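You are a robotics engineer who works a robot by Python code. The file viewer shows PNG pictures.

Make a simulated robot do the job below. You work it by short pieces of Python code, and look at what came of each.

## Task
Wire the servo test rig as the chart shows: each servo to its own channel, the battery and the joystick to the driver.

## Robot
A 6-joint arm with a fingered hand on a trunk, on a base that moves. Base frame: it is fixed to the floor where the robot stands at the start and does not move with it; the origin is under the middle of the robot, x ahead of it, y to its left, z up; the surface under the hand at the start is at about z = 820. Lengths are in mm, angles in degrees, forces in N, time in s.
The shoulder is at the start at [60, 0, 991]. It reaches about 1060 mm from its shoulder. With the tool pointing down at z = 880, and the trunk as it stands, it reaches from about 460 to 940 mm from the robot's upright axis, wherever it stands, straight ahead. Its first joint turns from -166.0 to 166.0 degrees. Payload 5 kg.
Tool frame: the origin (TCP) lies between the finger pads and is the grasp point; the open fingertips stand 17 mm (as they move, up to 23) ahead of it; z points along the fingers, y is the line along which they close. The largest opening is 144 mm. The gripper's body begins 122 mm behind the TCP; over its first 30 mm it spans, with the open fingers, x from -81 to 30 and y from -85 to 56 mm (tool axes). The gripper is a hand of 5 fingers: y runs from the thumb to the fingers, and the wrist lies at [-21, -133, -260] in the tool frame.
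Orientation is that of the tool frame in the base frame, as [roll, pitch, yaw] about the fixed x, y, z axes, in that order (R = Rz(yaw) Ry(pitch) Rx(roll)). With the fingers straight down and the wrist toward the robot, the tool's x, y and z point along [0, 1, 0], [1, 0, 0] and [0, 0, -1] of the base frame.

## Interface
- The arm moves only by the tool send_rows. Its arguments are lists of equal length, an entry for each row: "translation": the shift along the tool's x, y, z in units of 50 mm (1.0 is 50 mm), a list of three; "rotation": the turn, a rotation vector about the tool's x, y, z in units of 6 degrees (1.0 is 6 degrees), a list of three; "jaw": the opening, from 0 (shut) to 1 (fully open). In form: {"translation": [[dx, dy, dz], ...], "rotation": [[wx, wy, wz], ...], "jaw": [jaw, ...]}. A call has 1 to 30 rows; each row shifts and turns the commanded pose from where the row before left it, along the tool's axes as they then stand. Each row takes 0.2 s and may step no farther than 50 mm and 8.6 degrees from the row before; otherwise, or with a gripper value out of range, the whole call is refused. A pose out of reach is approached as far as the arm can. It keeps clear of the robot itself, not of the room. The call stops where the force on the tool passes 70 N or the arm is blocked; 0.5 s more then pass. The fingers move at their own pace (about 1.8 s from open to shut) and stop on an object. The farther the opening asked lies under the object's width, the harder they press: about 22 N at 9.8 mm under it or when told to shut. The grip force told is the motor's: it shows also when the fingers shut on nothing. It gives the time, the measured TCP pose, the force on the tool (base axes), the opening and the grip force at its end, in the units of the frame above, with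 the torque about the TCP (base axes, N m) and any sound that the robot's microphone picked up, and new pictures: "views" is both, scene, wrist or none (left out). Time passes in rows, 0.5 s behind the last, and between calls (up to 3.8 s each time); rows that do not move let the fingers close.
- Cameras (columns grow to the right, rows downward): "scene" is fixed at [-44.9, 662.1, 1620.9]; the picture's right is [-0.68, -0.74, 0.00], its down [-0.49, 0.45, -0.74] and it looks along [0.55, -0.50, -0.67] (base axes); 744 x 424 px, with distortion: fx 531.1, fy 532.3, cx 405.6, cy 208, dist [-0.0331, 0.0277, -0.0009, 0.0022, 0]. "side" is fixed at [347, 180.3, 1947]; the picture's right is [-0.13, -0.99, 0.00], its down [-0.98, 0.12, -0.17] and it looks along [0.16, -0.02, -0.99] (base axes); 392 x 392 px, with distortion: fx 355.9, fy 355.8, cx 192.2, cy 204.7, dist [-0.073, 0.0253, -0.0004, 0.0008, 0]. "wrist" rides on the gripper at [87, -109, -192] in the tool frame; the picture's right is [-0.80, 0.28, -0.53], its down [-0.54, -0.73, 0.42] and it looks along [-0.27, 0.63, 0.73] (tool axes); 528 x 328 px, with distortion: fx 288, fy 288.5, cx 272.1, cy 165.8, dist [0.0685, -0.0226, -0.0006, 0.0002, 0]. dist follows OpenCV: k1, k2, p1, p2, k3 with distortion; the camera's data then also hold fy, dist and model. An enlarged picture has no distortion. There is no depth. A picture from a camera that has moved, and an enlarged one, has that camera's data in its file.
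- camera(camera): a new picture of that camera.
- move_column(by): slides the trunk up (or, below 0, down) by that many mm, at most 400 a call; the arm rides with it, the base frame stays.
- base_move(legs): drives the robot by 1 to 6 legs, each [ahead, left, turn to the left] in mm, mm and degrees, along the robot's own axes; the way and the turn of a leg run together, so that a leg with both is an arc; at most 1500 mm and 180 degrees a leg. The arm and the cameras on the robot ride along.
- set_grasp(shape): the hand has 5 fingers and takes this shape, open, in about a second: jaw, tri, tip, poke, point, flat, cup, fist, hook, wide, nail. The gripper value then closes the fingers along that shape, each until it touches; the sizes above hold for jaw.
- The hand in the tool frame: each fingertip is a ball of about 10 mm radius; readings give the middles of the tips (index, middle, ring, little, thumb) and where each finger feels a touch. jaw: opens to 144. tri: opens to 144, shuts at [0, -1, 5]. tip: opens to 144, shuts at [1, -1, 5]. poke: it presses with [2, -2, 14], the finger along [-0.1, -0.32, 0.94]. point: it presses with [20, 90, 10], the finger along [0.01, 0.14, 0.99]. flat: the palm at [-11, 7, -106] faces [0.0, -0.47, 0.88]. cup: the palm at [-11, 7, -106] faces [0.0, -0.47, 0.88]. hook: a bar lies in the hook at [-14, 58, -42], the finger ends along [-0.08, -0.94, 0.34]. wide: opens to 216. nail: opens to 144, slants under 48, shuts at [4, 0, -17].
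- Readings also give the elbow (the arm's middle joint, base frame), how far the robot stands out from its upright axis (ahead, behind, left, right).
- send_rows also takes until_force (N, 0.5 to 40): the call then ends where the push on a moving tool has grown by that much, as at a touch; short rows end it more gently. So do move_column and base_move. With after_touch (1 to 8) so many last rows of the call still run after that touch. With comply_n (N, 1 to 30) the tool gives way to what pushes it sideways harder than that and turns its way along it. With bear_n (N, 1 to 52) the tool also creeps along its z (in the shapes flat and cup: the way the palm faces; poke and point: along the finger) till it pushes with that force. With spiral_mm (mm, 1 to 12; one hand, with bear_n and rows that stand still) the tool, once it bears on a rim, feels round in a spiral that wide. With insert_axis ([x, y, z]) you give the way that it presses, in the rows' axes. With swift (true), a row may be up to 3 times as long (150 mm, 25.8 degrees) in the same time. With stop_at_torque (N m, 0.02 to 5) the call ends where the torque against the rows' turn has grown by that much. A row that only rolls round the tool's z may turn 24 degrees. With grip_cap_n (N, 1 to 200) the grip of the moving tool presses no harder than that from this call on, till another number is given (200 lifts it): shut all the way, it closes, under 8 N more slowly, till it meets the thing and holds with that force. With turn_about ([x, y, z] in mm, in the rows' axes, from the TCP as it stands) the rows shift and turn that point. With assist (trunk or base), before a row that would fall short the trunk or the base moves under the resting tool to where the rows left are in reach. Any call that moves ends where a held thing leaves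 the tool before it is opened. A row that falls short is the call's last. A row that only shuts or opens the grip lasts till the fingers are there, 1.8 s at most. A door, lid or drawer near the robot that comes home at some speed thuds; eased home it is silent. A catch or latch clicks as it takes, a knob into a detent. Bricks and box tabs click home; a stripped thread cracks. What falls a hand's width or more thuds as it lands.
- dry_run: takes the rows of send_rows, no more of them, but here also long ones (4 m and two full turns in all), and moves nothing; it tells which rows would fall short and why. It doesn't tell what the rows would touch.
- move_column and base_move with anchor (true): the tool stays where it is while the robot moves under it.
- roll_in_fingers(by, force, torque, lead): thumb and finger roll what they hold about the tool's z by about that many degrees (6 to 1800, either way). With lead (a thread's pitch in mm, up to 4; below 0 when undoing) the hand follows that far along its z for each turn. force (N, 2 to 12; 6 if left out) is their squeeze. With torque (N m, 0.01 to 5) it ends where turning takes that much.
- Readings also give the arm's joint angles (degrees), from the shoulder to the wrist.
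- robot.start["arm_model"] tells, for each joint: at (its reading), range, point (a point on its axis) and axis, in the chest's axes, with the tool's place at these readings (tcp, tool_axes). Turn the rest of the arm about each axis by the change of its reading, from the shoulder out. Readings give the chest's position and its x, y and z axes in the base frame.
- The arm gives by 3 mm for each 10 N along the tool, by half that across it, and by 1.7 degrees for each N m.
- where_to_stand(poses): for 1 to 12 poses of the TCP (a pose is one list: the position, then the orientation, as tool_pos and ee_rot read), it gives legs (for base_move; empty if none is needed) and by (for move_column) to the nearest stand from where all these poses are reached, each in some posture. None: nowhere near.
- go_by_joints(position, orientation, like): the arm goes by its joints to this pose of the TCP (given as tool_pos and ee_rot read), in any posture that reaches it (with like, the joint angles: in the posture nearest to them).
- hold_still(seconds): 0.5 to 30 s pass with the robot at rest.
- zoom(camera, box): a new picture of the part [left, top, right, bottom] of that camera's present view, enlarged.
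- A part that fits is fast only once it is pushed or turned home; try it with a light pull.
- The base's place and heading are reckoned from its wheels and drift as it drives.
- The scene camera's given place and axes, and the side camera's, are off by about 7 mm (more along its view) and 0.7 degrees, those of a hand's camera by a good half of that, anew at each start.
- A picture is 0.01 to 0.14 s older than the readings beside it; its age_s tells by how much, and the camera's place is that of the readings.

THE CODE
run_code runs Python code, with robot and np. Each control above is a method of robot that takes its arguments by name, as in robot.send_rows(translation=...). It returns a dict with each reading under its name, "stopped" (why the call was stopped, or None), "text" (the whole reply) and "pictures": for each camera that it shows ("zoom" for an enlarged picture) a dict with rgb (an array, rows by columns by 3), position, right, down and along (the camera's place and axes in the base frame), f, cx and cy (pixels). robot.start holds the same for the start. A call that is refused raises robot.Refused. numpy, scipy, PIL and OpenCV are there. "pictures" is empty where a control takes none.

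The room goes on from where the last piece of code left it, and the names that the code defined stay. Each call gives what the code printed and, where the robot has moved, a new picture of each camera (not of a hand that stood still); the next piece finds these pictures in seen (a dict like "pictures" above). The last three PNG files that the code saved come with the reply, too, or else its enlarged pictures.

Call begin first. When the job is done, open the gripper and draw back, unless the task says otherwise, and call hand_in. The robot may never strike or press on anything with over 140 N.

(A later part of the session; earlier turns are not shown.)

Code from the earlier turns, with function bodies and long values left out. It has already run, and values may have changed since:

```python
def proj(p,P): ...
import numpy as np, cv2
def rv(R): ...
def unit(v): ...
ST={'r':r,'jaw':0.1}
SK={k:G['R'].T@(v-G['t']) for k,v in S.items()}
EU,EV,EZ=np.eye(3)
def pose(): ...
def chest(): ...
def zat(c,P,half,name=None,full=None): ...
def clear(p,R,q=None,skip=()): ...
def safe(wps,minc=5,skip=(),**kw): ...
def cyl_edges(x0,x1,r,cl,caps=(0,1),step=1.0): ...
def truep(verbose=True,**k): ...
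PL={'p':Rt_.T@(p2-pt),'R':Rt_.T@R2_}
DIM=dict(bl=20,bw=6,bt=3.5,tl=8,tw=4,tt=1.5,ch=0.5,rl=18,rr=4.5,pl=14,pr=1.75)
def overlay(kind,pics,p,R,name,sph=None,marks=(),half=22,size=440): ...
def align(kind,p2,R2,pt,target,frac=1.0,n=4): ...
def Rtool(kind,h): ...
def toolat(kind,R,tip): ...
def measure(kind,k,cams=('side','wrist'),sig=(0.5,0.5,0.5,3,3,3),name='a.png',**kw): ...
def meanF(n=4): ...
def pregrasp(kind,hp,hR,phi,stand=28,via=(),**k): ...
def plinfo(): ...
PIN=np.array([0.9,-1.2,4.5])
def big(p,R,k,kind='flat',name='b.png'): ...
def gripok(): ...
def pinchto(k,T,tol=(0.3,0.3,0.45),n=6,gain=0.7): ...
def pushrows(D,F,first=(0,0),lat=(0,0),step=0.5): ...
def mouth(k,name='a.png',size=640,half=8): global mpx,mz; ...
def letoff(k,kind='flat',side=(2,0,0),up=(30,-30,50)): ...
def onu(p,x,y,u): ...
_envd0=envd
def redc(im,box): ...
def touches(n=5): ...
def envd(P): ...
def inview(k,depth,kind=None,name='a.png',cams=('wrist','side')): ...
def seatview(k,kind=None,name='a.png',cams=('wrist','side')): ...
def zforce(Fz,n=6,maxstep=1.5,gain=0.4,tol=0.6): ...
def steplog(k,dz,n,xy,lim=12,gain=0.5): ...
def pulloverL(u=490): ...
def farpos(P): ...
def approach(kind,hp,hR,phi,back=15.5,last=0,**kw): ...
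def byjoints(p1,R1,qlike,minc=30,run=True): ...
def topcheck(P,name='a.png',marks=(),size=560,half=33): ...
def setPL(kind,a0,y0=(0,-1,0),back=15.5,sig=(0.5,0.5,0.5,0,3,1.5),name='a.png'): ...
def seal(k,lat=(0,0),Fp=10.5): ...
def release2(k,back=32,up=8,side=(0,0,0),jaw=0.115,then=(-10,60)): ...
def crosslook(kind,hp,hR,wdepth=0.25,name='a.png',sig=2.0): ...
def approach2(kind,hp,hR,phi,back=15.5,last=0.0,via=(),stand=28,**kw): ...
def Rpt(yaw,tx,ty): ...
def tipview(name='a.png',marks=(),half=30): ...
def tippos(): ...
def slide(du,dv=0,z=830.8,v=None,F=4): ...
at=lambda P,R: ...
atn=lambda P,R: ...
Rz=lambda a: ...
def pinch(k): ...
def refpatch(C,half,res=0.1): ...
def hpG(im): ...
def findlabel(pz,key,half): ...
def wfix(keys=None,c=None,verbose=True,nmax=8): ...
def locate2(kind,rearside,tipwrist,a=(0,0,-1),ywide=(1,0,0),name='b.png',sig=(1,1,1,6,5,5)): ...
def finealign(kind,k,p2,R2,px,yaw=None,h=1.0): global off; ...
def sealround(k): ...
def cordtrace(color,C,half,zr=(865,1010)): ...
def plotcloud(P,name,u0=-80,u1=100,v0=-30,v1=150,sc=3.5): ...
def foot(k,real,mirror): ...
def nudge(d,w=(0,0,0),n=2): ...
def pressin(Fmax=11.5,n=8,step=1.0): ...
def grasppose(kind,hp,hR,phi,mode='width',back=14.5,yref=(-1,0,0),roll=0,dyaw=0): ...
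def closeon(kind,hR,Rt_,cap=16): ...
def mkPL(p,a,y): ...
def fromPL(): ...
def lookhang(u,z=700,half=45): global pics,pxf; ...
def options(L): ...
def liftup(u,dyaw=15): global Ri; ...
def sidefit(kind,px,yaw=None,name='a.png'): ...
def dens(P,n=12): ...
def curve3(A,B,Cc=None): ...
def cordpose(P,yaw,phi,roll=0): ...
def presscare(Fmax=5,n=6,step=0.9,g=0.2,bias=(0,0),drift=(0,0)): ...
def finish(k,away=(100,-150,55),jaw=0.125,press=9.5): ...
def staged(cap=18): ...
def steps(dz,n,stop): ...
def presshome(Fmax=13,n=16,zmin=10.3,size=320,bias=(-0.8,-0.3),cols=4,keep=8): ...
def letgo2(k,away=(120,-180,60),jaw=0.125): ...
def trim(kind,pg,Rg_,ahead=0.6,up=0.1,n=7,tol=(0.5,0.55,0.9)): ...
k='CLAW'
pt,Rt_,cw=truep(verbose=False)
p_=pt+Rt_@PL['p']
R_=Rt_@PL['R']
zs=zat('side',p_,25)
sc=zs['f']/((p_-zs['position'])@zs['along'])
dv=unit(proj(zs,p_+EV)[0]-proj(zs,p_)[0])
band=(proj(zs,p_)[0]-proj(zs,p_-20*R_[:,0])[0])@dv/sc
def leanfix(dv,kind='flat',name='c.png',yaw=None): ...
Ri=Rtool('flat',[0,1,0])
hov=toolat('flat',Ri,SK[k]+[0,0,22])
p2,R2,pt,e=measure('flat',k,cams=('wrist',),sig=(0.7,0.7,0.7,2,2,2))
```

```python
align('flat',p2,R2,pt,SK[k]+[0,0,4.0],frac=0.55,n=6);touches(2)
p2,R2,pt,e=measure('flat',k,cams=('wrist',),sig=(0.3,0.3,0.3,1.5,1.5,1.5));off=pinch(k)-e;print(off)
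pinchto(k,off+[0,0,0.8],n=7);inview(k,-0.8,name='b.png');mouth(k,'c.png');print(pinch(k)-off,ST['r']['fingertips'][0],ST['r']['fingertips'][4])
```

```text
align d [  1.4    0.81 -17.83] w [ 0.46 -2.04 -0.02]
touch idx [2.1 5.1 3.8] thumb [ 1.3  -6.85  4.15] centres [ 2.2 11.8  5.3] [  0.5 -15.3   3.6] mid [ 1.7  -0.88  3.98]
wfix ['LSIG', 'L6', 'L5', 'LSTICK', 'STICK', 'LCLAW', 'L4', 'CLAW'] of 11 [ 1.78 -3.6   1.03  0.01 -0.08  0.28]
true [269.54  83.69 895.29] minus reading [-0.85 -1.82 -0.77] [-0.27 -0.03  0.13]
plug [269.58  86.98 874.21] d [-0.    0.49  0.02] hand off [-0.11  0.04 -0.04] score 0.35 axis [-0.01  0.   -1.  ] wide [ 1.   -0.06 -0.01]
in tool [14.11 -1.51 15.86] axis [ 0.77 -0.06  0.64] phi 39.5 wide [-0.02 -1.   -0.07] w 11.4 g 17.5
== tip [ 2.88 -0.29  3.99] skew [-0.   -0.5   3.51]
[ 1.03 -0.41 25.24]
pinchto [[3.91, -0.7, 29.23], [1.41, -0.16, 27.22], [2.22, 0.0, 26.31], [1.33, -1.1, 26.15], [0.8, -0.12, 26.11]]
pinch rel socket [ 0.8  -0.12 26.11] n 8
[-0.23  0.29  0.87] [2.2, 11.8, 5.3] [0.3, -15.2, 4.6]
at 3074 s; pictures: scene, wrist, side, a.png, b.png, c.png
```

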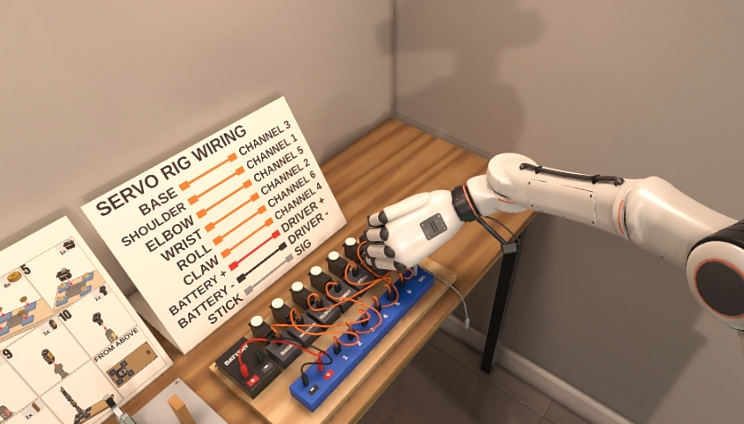

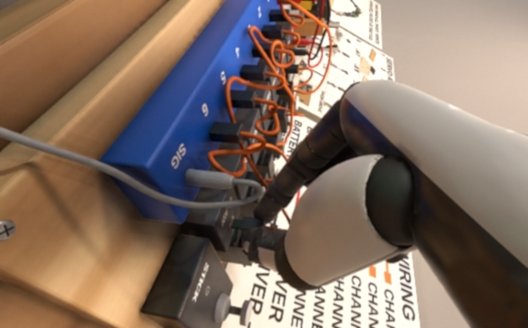

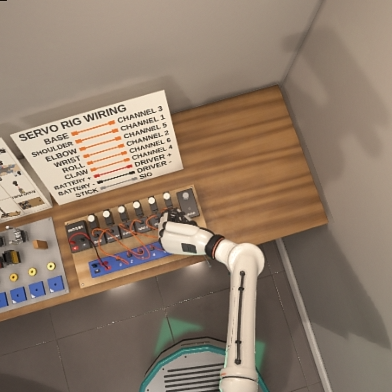

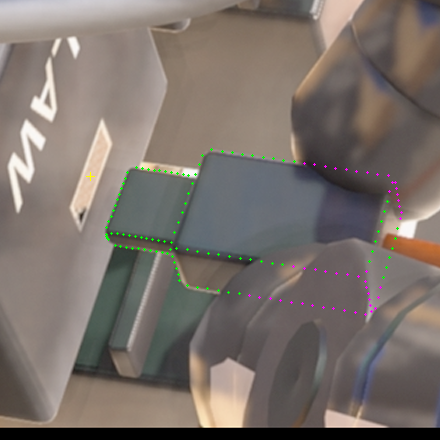

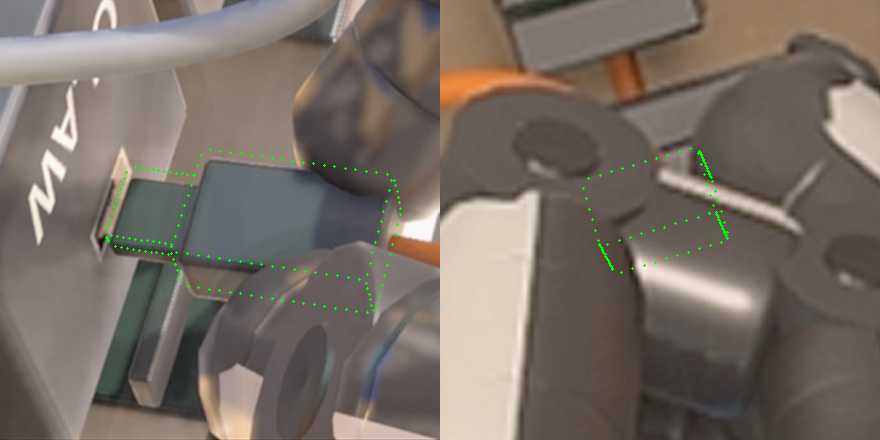

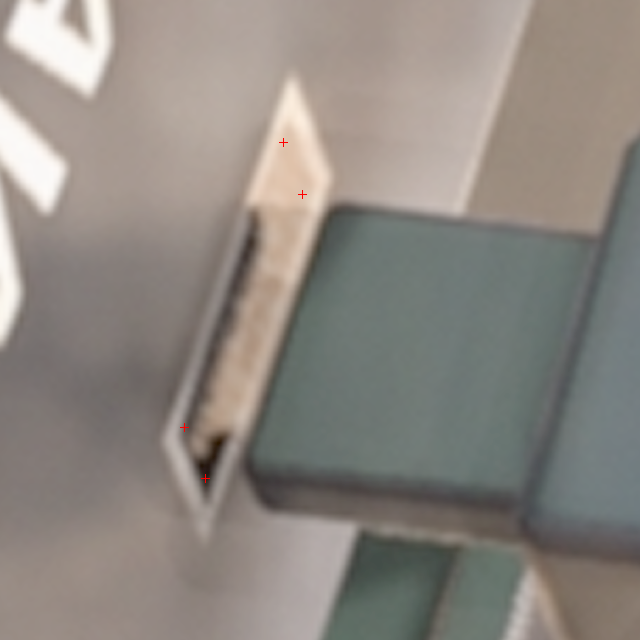

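```python
off=pinch(k)-np.array([0.6,0.9,1.2])
pinchto(k,off+[0,0,0.6],n=7,tol=(0.3,0.3,0.35));mouth(k,'c.png');print(pinch(k)-off,ST['r']['fingertips'][0],ST['r']['fingertips'][4])
```

```text
pinchto [[0.8, -0.11, 26.11], [-0.67, -0.37, 26.08], [-0.75, -0.85, 25.18], [0.76, -1.39, 25.15], [0.32, -1.06, 25.13], [0.25, -1.06, 25.14], [0.75, -0.82, 26.02]]
[-0.    0.43  1.07] [2.2, 11.8, 5.3] [1.4, -14.8, 4.2]
at 3079 s; pictures: scene, wrist, side, c.png
```

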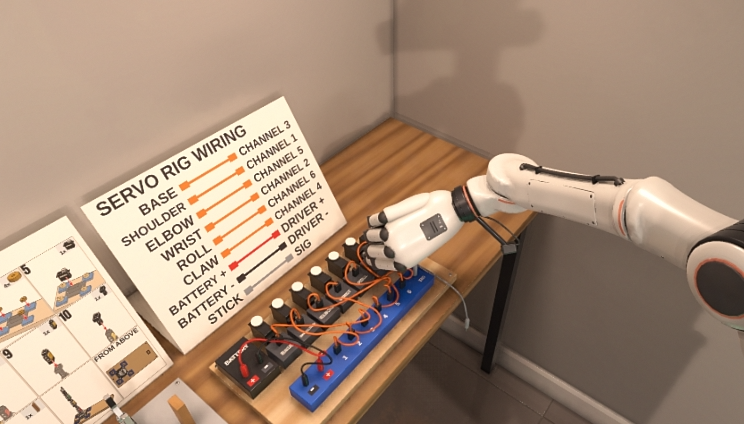

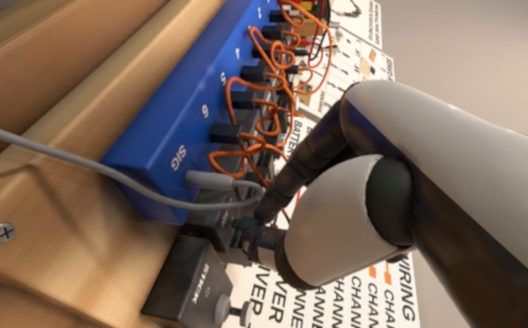

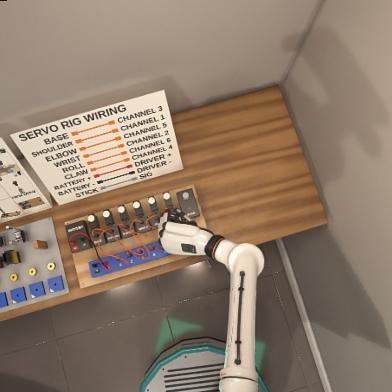

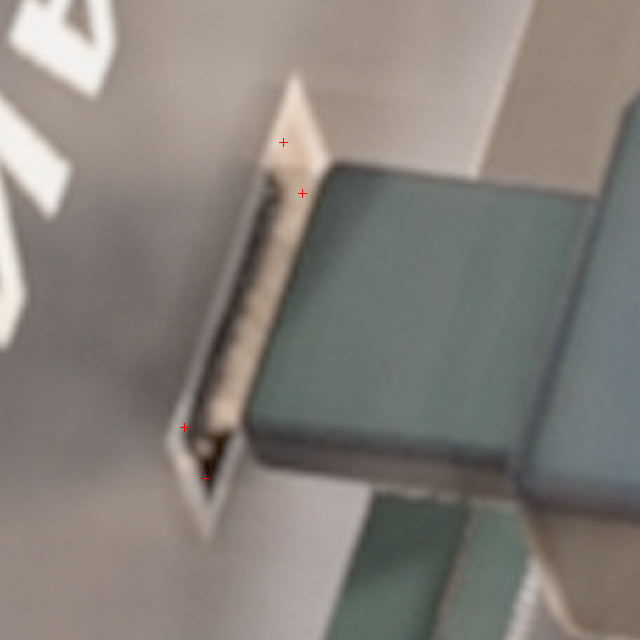

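```python
h,F=pushrows(7,3.0,first=(0.0,-0.2));print(pinch(k)-off,ST['r']['fingertips'][0],ST['r']['fingertips'][4]);mouth(k,'c.png');inview(k,2,name='b.png',cams=('wrist',))
```

```text
push stopped in row 9: th [] [1.06 0.31 0.37]
[-0.75 -0.3  -1.98] [1.9, 13.0, 5.3] [0.2, -13.5, 3.8]
pinch rel socket [-0.55 -1.32 22.93] n 7
at 3082 s; pictures: scene, wrist, side, c.png, b.png
```

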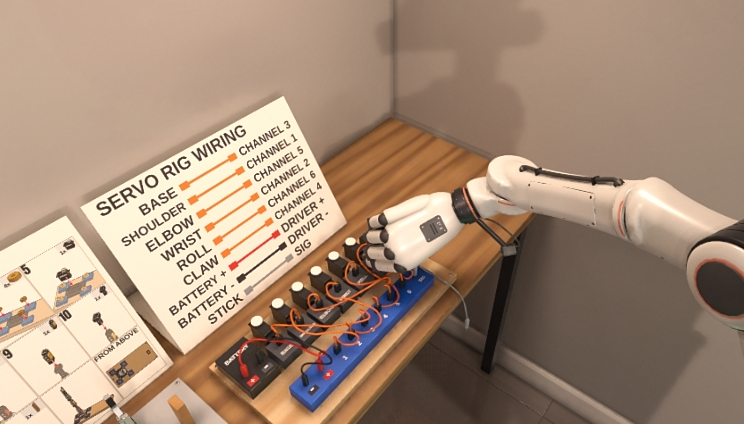

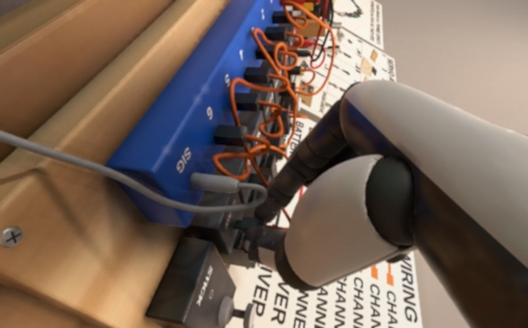

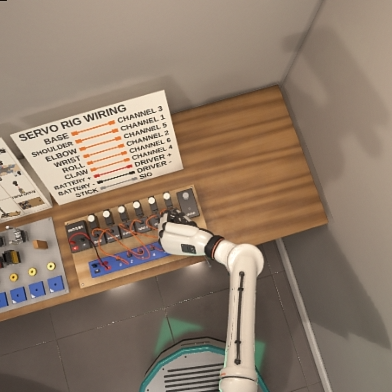

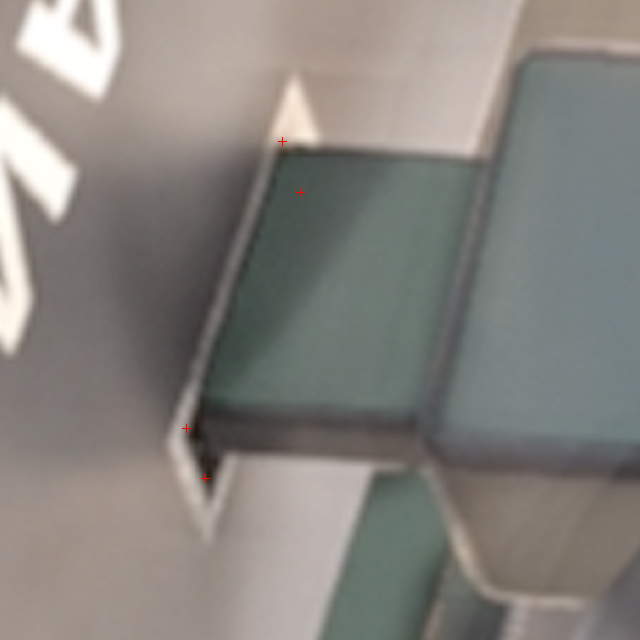

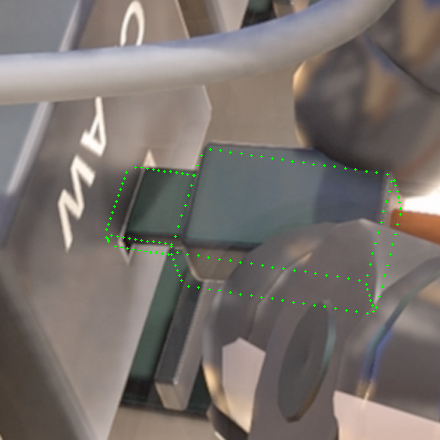

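```python
nudge([1.4,0.3,0.2],[0,1.0,0]);print(meanF(3));mouth(k,'a.png')
H=presscare(Fmax=3.5,n=6,step=0.9,bias=(-0.7,-0.2));print(pinch(k));touches(2);inview(k,3,name='b.png',cams=('wrist',));mouth(k,'c.png')
```

```text
[0.97 0.26 0.33]
presscare [[1.0, 0.0, 0.3, 12.0, 1.9], [-0.1, 0.1, 2.3, 12.0, 0.4], [-0.4, -0.2, 3.3, 12.0, 0.4], [-0.6, -0.5, 4.1, 12.0, 0.4]] []
[ 1.41 -0.84 22.2 ]
touch idx [0.95 6.   5.3 ] thumb [ 0.9  -4.8   3.85] centres [ 0.4 13.1  5.8] [ -0.3 -14.2   3.5] mid [0.93 0.6  4.57]
pinch rel socket [ 1.38 -0.82 22.18] n 7
at 3089 s; pictures: scene, wrist, side, a.png, b.png, c.png
```

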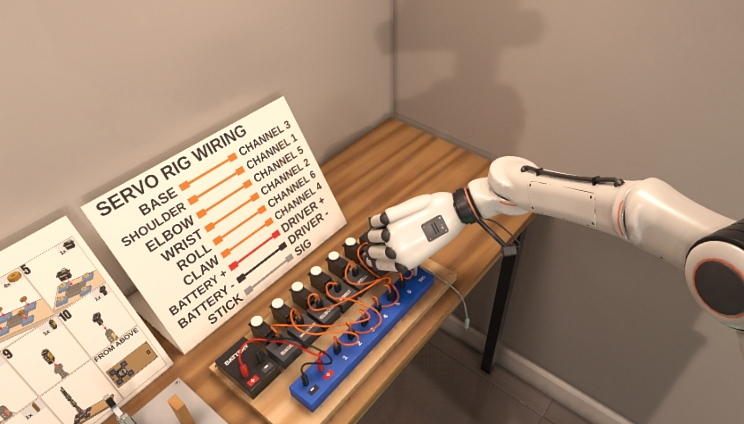

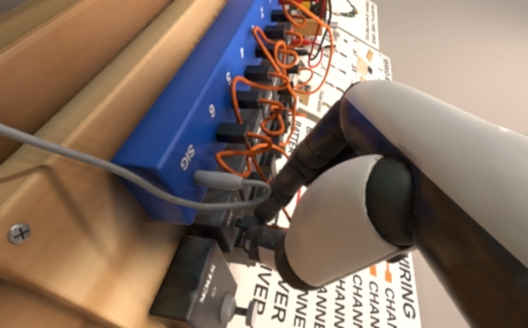

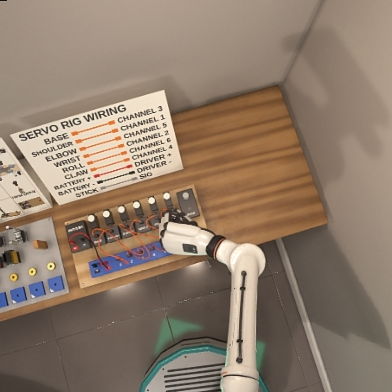

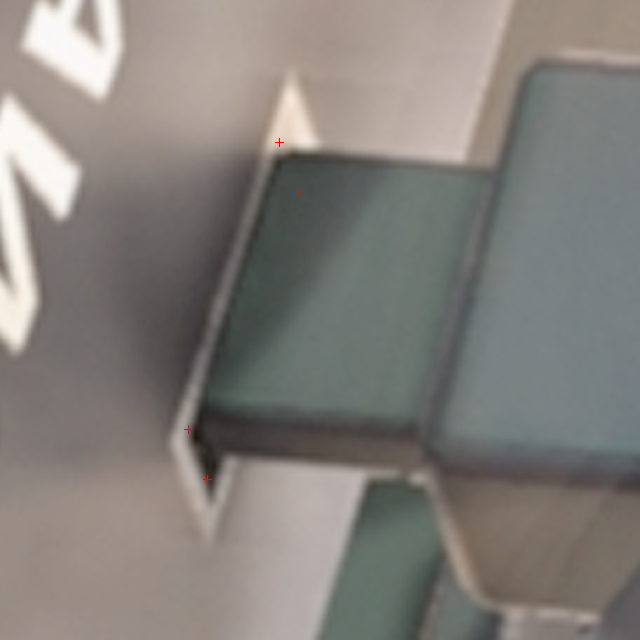

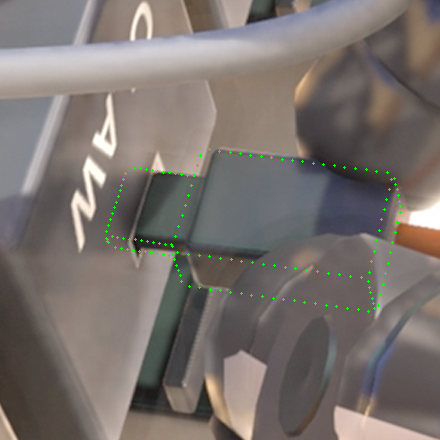

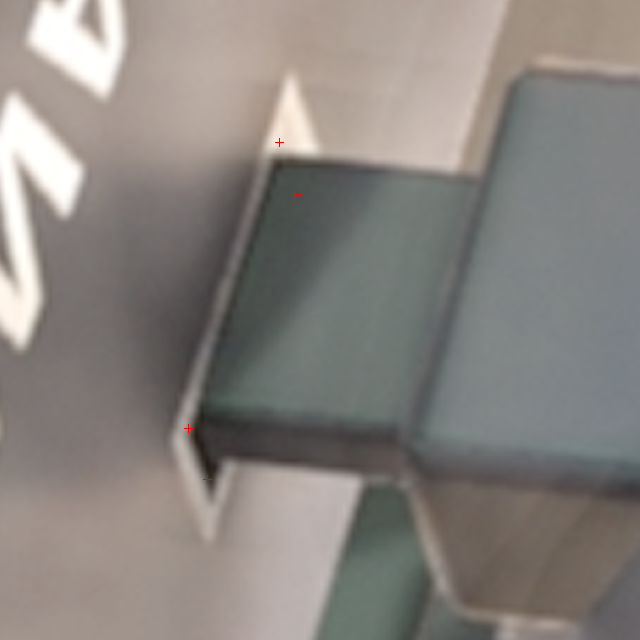

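```python
H=presscare(Fmax=7,n=7,step=1.0,bias=(-1.0,-0.4));print(pinch(k));touches(2);inview(k,4,name='b.png',cams=('wrist',));mouth(k,'c.png')
```

```text
presscare [[-0.2, -0.5, 3.9, 12.0, 0.4], [-0.7, -0.3, 5.4, 12.1, 2.2], [-1.3, -0.1, 7.1, 12.2, 3.6]] []
[ 1.75 -0.61 21.21]
touch idx [1.8  5.95 4.95] thumb [ 0.8  -6.5   3.05] centres [ 3.6 13.   5. ] [  0.5 -13.6   3.3] mid [ 1.3  -0.28  4.  ]
pinch rel socket [ 1.74 -0.61 21.19] n 8
at 3092 s; pictures: scene, wrist, side, b.png, c.png
```

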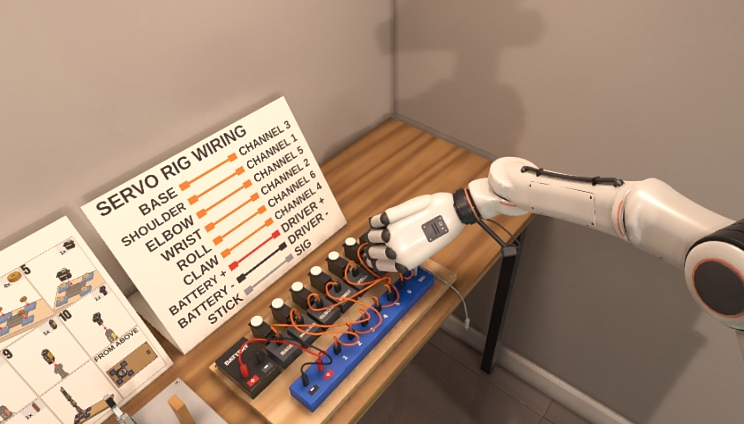

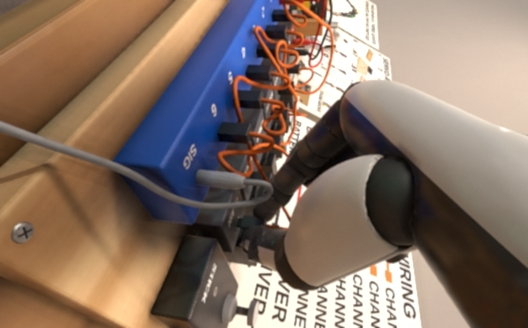

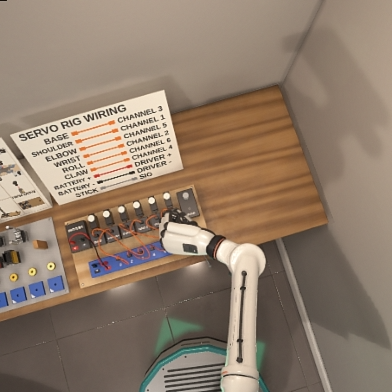

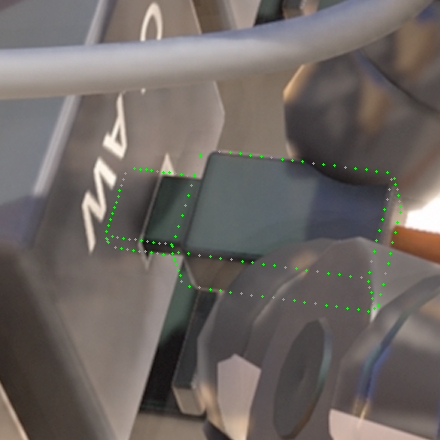

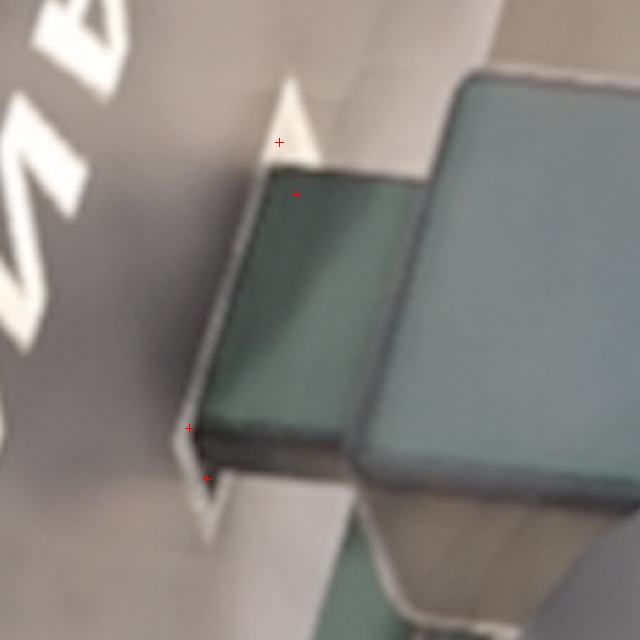

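```python
H=presshome(Fmax=12,n=14,zmin=11.0,bias=(-1.0,-0.4));print(H);inview(k,7.8,name='b.png',cams=('wrist',))
```

```text
0 [-1.8 -0.5  6.9] [ 1.7 -0.6 21.1] [3.6, 13.0, 5.0] [0.5, -13.6, 3.3] []
1 [-0.8 -0.3  8.2] [ 1.5 -1.1 20.9] [3.6, 13.0, 5.0] [0.5, -13.6, 3.3] []
2 [-0.7 -0.4  8.7] [ 1.4 -1.2 20.3] [3.6, 13.0, 5.0] [0.5, -13.6, 3.3] []
3 [-0.4  0.   6.7] [ 1.8 -0.8 17.5] [3.6, 13.0, 5.0] [0.5, -13.6, 3.3] ['heard: snap']
4 [-1.3 -0.4  7.1] [ 2.1 -0.6 16.9] [3.6, 13.0, 5.0] [2.0, -13.9, 3.5] []
5 [-0.8  0.3  7.7] [ 1.9 -0.8 16.5] [3.6, 13.0, 5.0] [1.5, -14.7, 2.6] []
6 [-1.  -1.3  9.8] [ 2.2 -0.4 15.7] [1.3, 13.4, 4.8] [1.5, -14.7, 2.6] []
7 [-0.5 -1.6 11.5] [ 2.  -0.1 15.5] [1.3, 13.4, 4.8] [1.5, -14.7, 2.6] []
8 [-0.6 -1.3 11.6] [ 2.  -0.5 15.2] [1.3, 13.4, 4.8] [1.5, -14.7, 2.6] []
9 [-1.3 -0.9 12.1] [ 1.9 -0.8 14.8] [1.3, 13.4, 4.8] [0.2, -14.0, 2.6] []
['heard: snap']
pinch rel socket [ 1.89 -0.78 14.77] n 10
at 3107 s; pictures: scene, wrist, side, c.png, b.png
```

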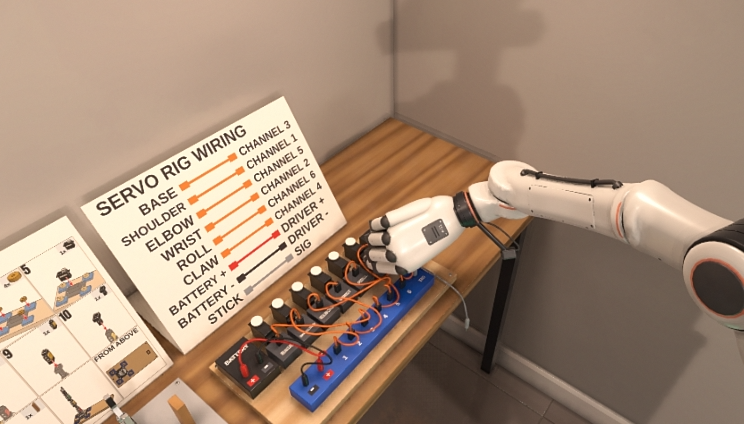

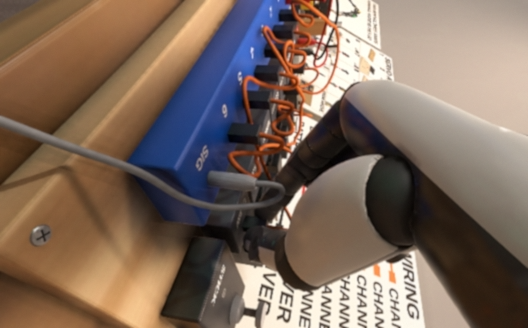

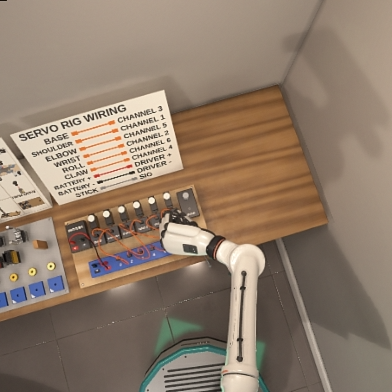

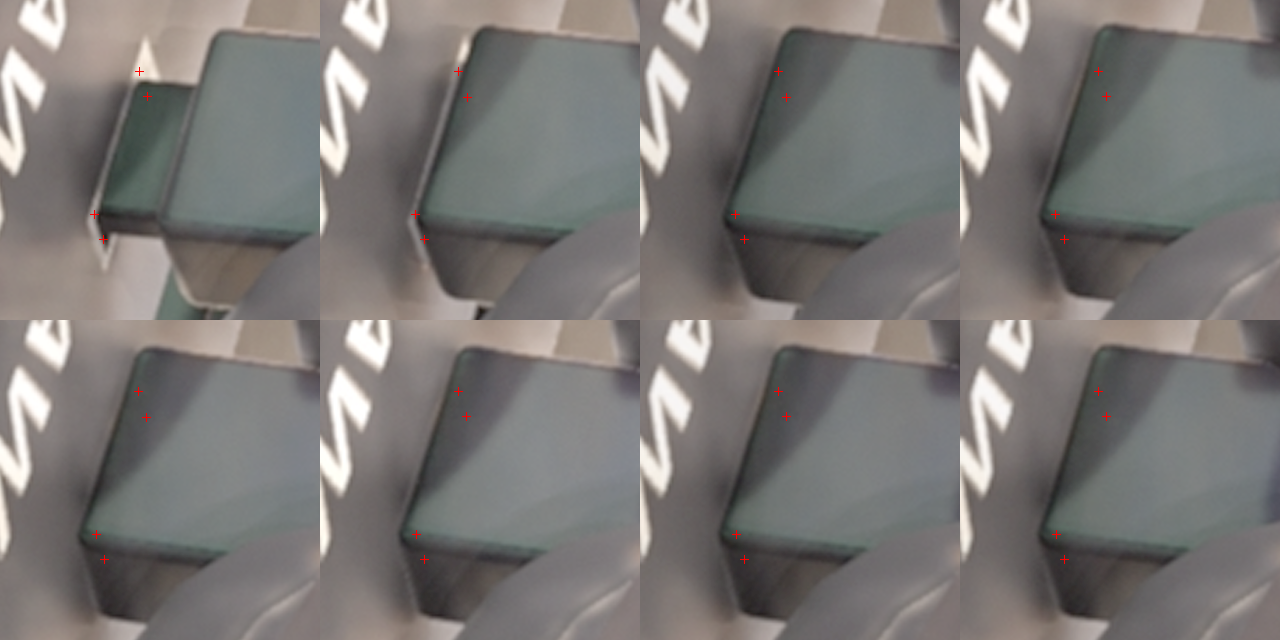

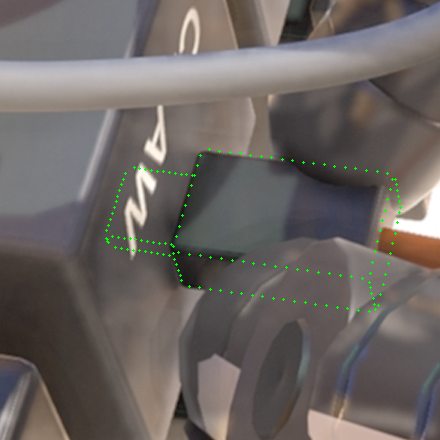

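```python
import inspect
print(k, pinch(k), meanF())
```

```text
CLAW [ 1.89 -0.78 14.77] [-1.31 -0.93 12.53]
at 3108 s; pictures: scene, wrist, side, 14084_zoom.png, 14085_zoom.png, 14086_zoom.png
```

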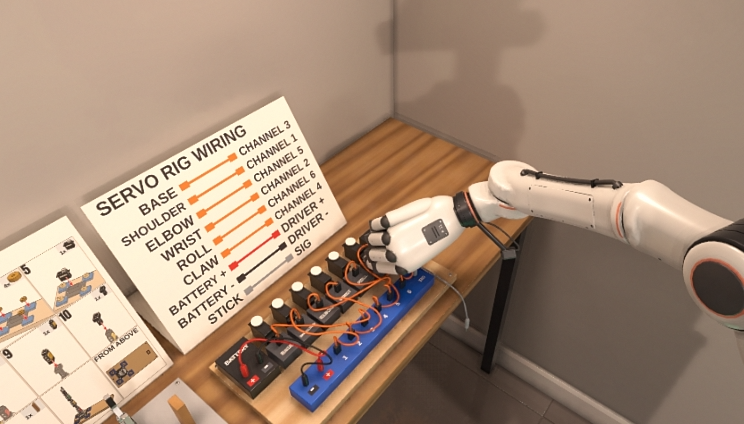

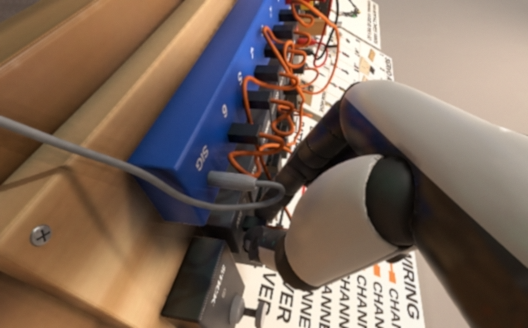

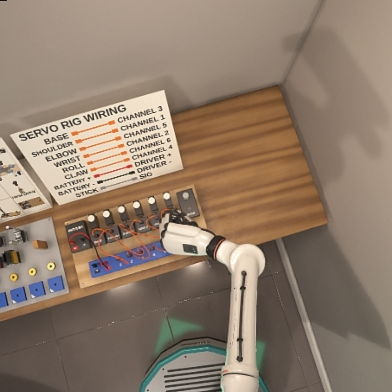

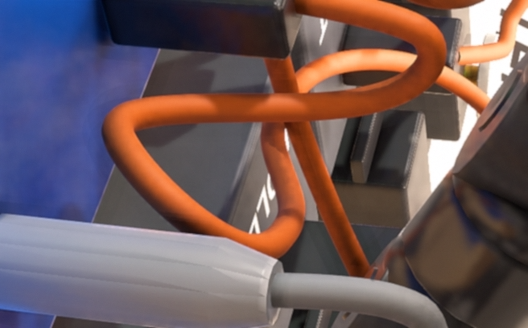

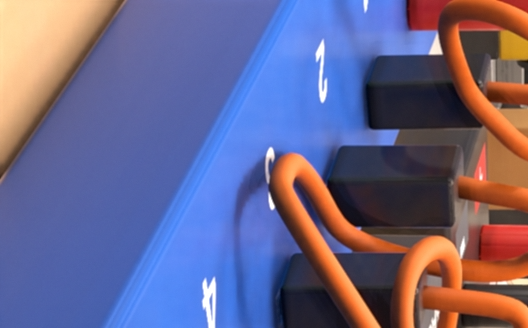

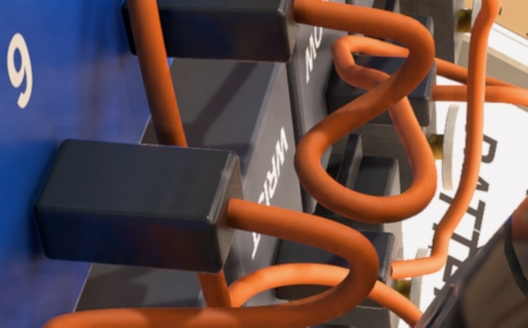

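```python
steps(1.4,10,lambda F:F[2]<1.0)
z0=pinch(k)[2];print(z0)
steps(0.5,8,lambda F:F[2]<-2.5 or pinch(k)[2]>z0+2.2)
```

```text
0 [ 0.1 -1.4 10.3] [ 1.6 -0.5 15. ] [1.3, 13.4, 4.8] [0.2, -14.0, 2.6] []
1 [-1.2 -1.4  8.6] [ 1.8 -0.4 15.2] [1.3, 13.4, 4.8] [0.2, -14.0, 2.6] []
2 [-1.1 -0.6  8.2] [ 1.7 -0.6 15.2] [1.3, 13.4, 4.8] [0.2, -14.0, 2.6] []
3 [-0.3  0.4  5.2] [ 1.6 -0.8 15.6] [1.7, 12.6, 4.6] [1.0, -13.3, 3.5] []
4 [0.2 0.9 2.9] [ 1.6 -0.9 15.9] [1.7, 12.6, 4.6] [1.0, -13.3, 3.5] []
5 [ 0.2  1.5 -0.5] [ 1.6 -1.  16.5] [1.7, 12.6, 4.6] [1.2, -13.7, 2.6] []
16.47667506788082
0 [ 0.3  1.4 -0.7] [ 1.6 -1.  16.5] [1.7, 12.6, 4.6] [0.6, -13.8, 3.7] []
1 [-0.8  1.3 -1.9] [ 1.  -0.9 17.1] [3.2, 12.6, 4.7] [1.9, -15.8, 2.9] []
2 [-0.6  1.4 -2.1] [ 1.1 -0.9 17.1] [3.2, 12.6, 4.7] [1.9, -15.8, 2.9] []
3 [-0.2  1.2 -2.3] [ 1.1 -0.9 17.1] [3.2, 12.6, 4.7] [1.9, -15.8, 2.9] []
4 [-0.9  1.3 -5.1] [ 1.4 -0.5 18. ] [3.2, 12.6, 4.7] [1.9, -15.8, 2.9] []
at 3120 s; pictures: scene, wrist, side, 14300_zoom.png, 14301_zoom.png, 14302_zoom.png
```

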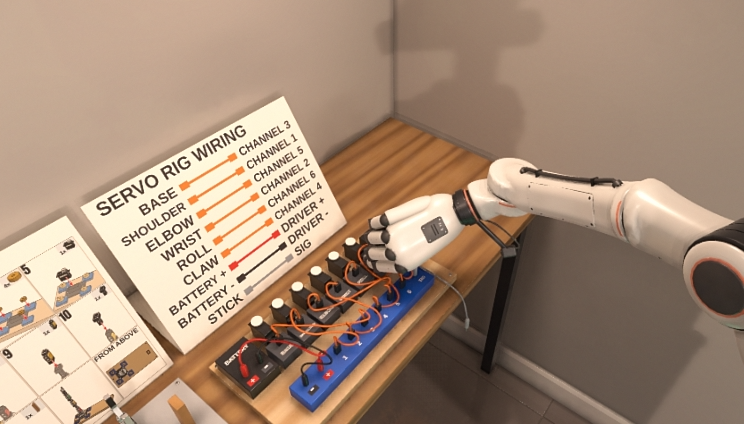

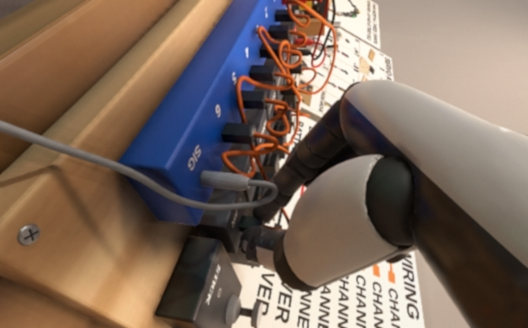

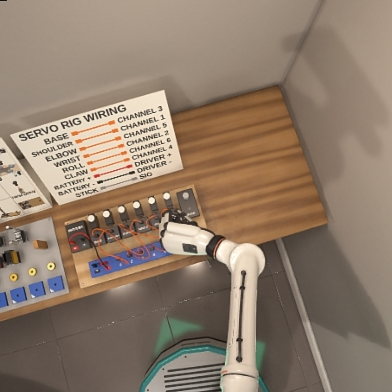

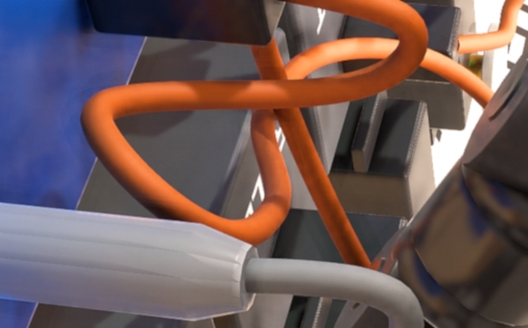

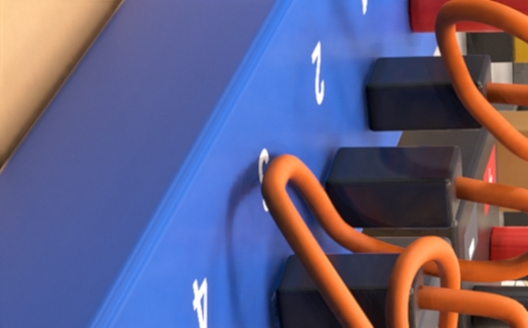

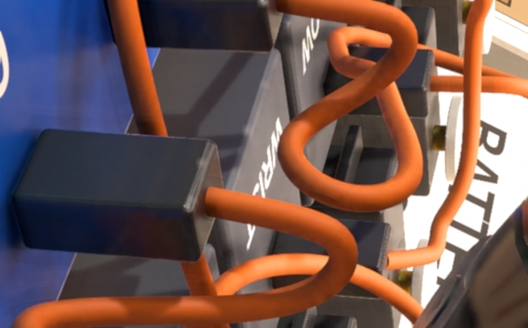

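```python
zforce(9,maxstep=2.0,n=8,tol=1.5)
print(pinch(k))
letgo2(k,away=(60,-185,60))
```

```text
zforce 9 [[-0.7, 1.4, -6.0], [-1.6, 1.3, -1.2], [-1.6, 0.7, 3.4], [-2.2, 0.0, 6.3], [-2.2, -1.2, 8.5]] []
[ 1.39 -0.3  15.88]
zforce 3 [[-2.0, -1.1, 8.5], [-2.0, -0.6, 5.8], [-2.0, 0.1, 3.7]] []
z 883.0 p [268.81  85.17] F [-0.64  0.41  0.5 ] w 14.3 g 0.1 touch [[2.0, 6.1, 4.5], None, None, None, None] | None | ['mean force: [-0.74, 0.71, 0.76]']
z 885.9 p [267.15  86.17] F [-0.36  0.26  0.7 ] w 18.1 g 0.0 touch None | None | []
z 905.3 p [269.42  69.24] F [-0.1  -0.59 -0.2 ] w 20.2 g 0.1 touch None | None | []
z 963.7 p [268.53  52.24] F [-0.17 -0.38  0.2 ] w 20.2 g 0.0 touch None | None | []
check: worst (85.7, 'plugSIG', 'h8', [272.0, 46.0, 982.0]) maxjstep 4.1 ikerr 0.0 qend [ 33.  11.   0. 104. -86. -92.  36.] min|J6| 77.0
t 3145.3 p [ 329.77 -132.8  1022.65] x [-0.07 -0.63 -0.77] z [-0.04  0.78 -0.63] F [ 0.36 -0.26  0.3 ] w 20.2 g 0.2 q [32.9, 11.3, 0.0, 103.6, -86.3, -92.0, 35.6]
at 3145 s; pictures: scene, wrist, side, c.png, b.png, a.png
```

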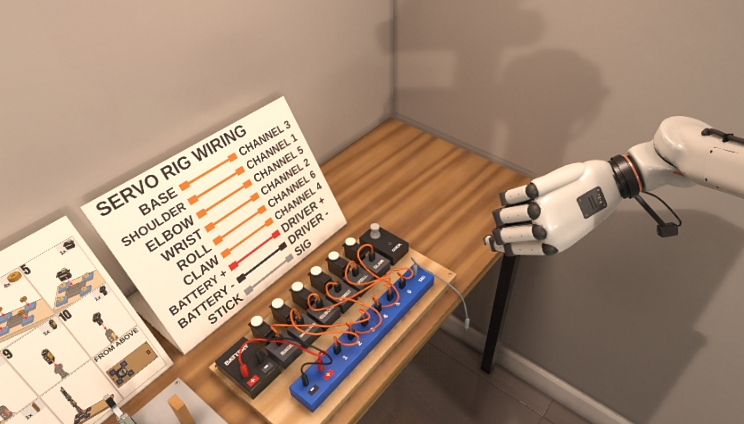

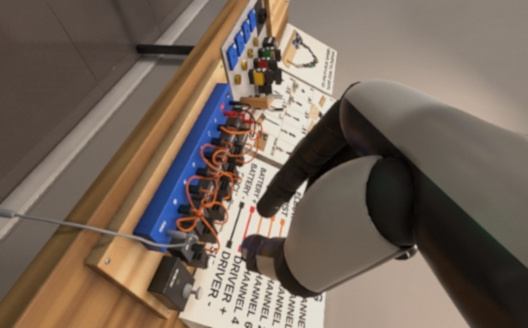

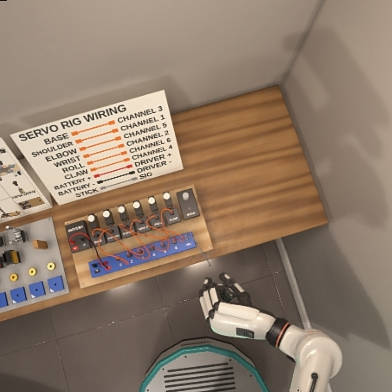

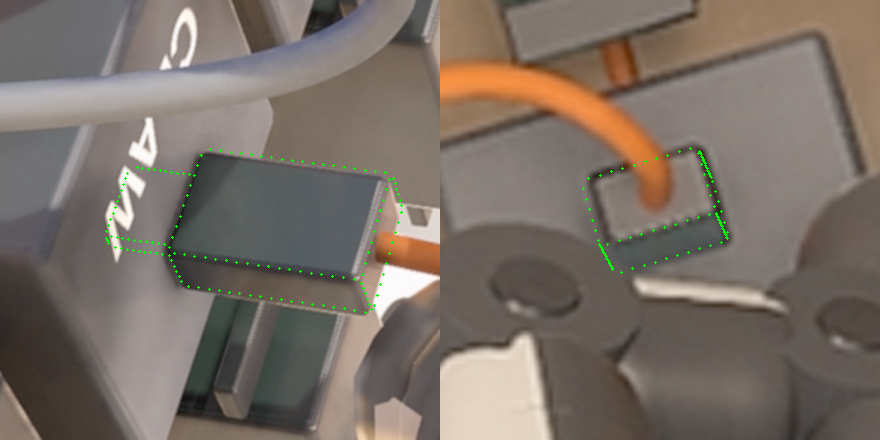

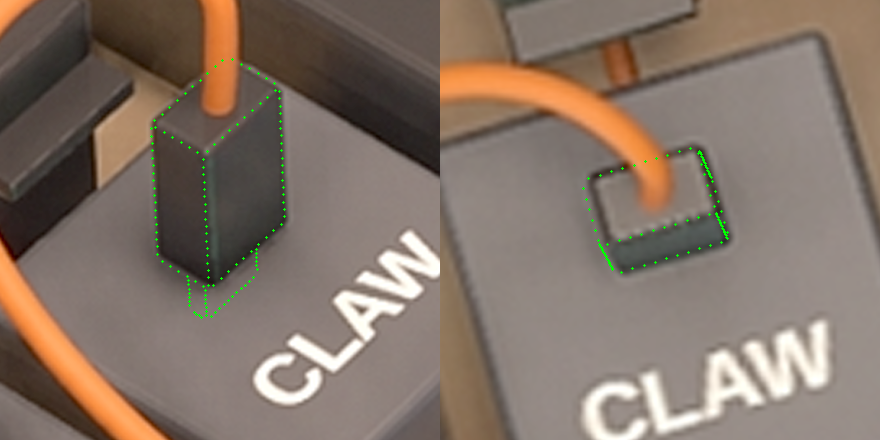

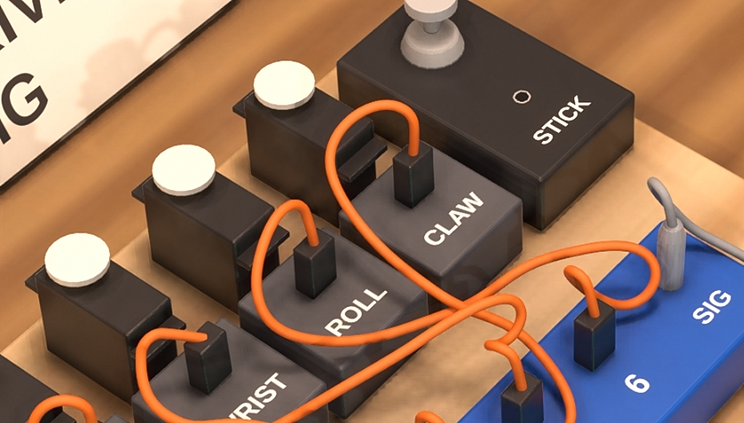

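```python
print(DIM,PIN,chest())
```

```text
{'bl': 20.0, 'bw': 6.0, 'bt': 3.5, 'tl': 7.8, 'tw': 4.1, 'tt': 1.25, 'ch': 0.55, 'rl': 20, 'rr': 5.0, 'pl': 14, 'pr': 1.75} [ 0.9 -1.2  4.5] (array([ 128.62, -748.23,  989.65]), array([[ 0.17, -0.99,  0.  ],
       [ 0.99,  0.17,  0.  ],
       [-0.  ,  0.  ,  1.  ]]))
at 3145 s; pictures: none, as the robot has not moved
```

```python
DIM['rr']=4.45
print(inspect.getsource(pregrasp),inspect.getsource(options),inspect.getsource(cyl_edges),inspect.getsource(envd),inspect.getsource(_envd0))
k='STICK';kind='round'
lookhang(335,z=732)
```

```text
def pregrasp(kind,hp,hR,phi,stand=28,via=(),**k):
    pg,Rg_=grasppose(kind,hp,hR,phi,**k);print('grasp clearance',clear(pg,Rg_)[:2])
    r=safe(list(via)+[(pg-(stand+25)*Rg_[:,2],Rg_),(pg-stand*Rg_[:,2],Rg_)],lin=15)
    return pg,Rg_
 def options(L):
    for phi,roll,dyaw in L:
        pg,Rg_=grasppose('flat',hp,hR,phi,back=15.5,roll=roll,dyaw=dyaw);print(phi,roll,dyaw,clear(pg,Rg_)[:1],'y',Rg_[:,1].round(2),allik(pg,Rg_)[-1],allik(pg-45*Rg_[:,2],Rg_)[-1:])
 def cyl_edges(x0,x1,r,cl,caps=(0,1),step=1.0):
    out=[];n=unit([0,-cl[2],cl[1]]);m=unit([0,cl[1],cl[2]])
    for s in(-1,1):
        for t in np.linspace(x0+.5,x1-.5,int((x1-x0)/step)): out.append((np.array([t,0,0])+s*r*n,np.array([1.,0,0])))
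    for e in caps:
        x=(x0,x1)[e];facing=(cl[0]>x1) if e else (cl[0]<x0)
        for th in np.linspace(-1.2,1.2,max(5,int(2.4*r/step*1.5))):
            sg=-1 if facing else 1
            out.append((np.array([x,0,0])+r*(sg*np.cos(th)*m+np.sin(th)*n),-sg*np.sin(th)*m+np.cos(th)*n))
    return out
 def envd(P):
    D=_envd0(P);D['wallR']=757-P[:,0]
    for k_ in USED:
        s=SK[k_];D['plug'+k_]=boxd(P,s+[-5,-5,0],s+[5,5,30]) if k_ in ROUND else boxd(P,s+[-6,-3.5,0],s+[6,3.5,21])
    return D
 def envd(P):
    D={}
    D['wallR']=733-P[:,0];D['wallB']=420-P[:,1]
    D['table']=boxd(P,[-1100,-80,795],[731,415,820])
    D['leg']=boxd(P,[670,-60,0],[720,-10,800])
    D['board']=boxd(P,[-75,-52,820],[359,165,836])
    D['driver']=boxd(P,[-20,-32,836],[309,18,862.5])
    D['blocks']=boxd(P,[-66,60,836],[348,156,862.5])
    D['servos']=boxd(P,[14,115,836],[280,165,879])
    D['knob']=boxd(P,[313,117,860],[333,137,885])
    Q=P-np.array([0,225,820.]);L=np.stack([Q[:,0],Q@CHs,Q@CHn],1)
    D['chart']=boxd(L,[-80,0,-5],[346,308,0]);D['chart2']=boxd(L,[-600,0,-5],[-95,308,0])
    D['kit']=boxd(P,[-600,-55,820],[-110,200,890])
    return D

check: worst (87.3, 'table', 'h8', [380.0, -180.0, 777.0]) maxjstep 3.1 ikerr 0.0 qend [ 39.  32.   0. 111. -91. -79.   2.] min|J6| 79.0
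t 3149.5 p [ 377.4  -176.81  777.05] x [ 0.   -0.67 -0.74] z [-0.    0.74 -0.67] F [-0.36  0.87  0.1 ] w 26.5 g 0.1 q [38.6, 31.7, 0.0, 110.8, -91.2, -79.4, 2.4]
at 3150 s; pictures: scene, wrist, side, b.png, a.png
```

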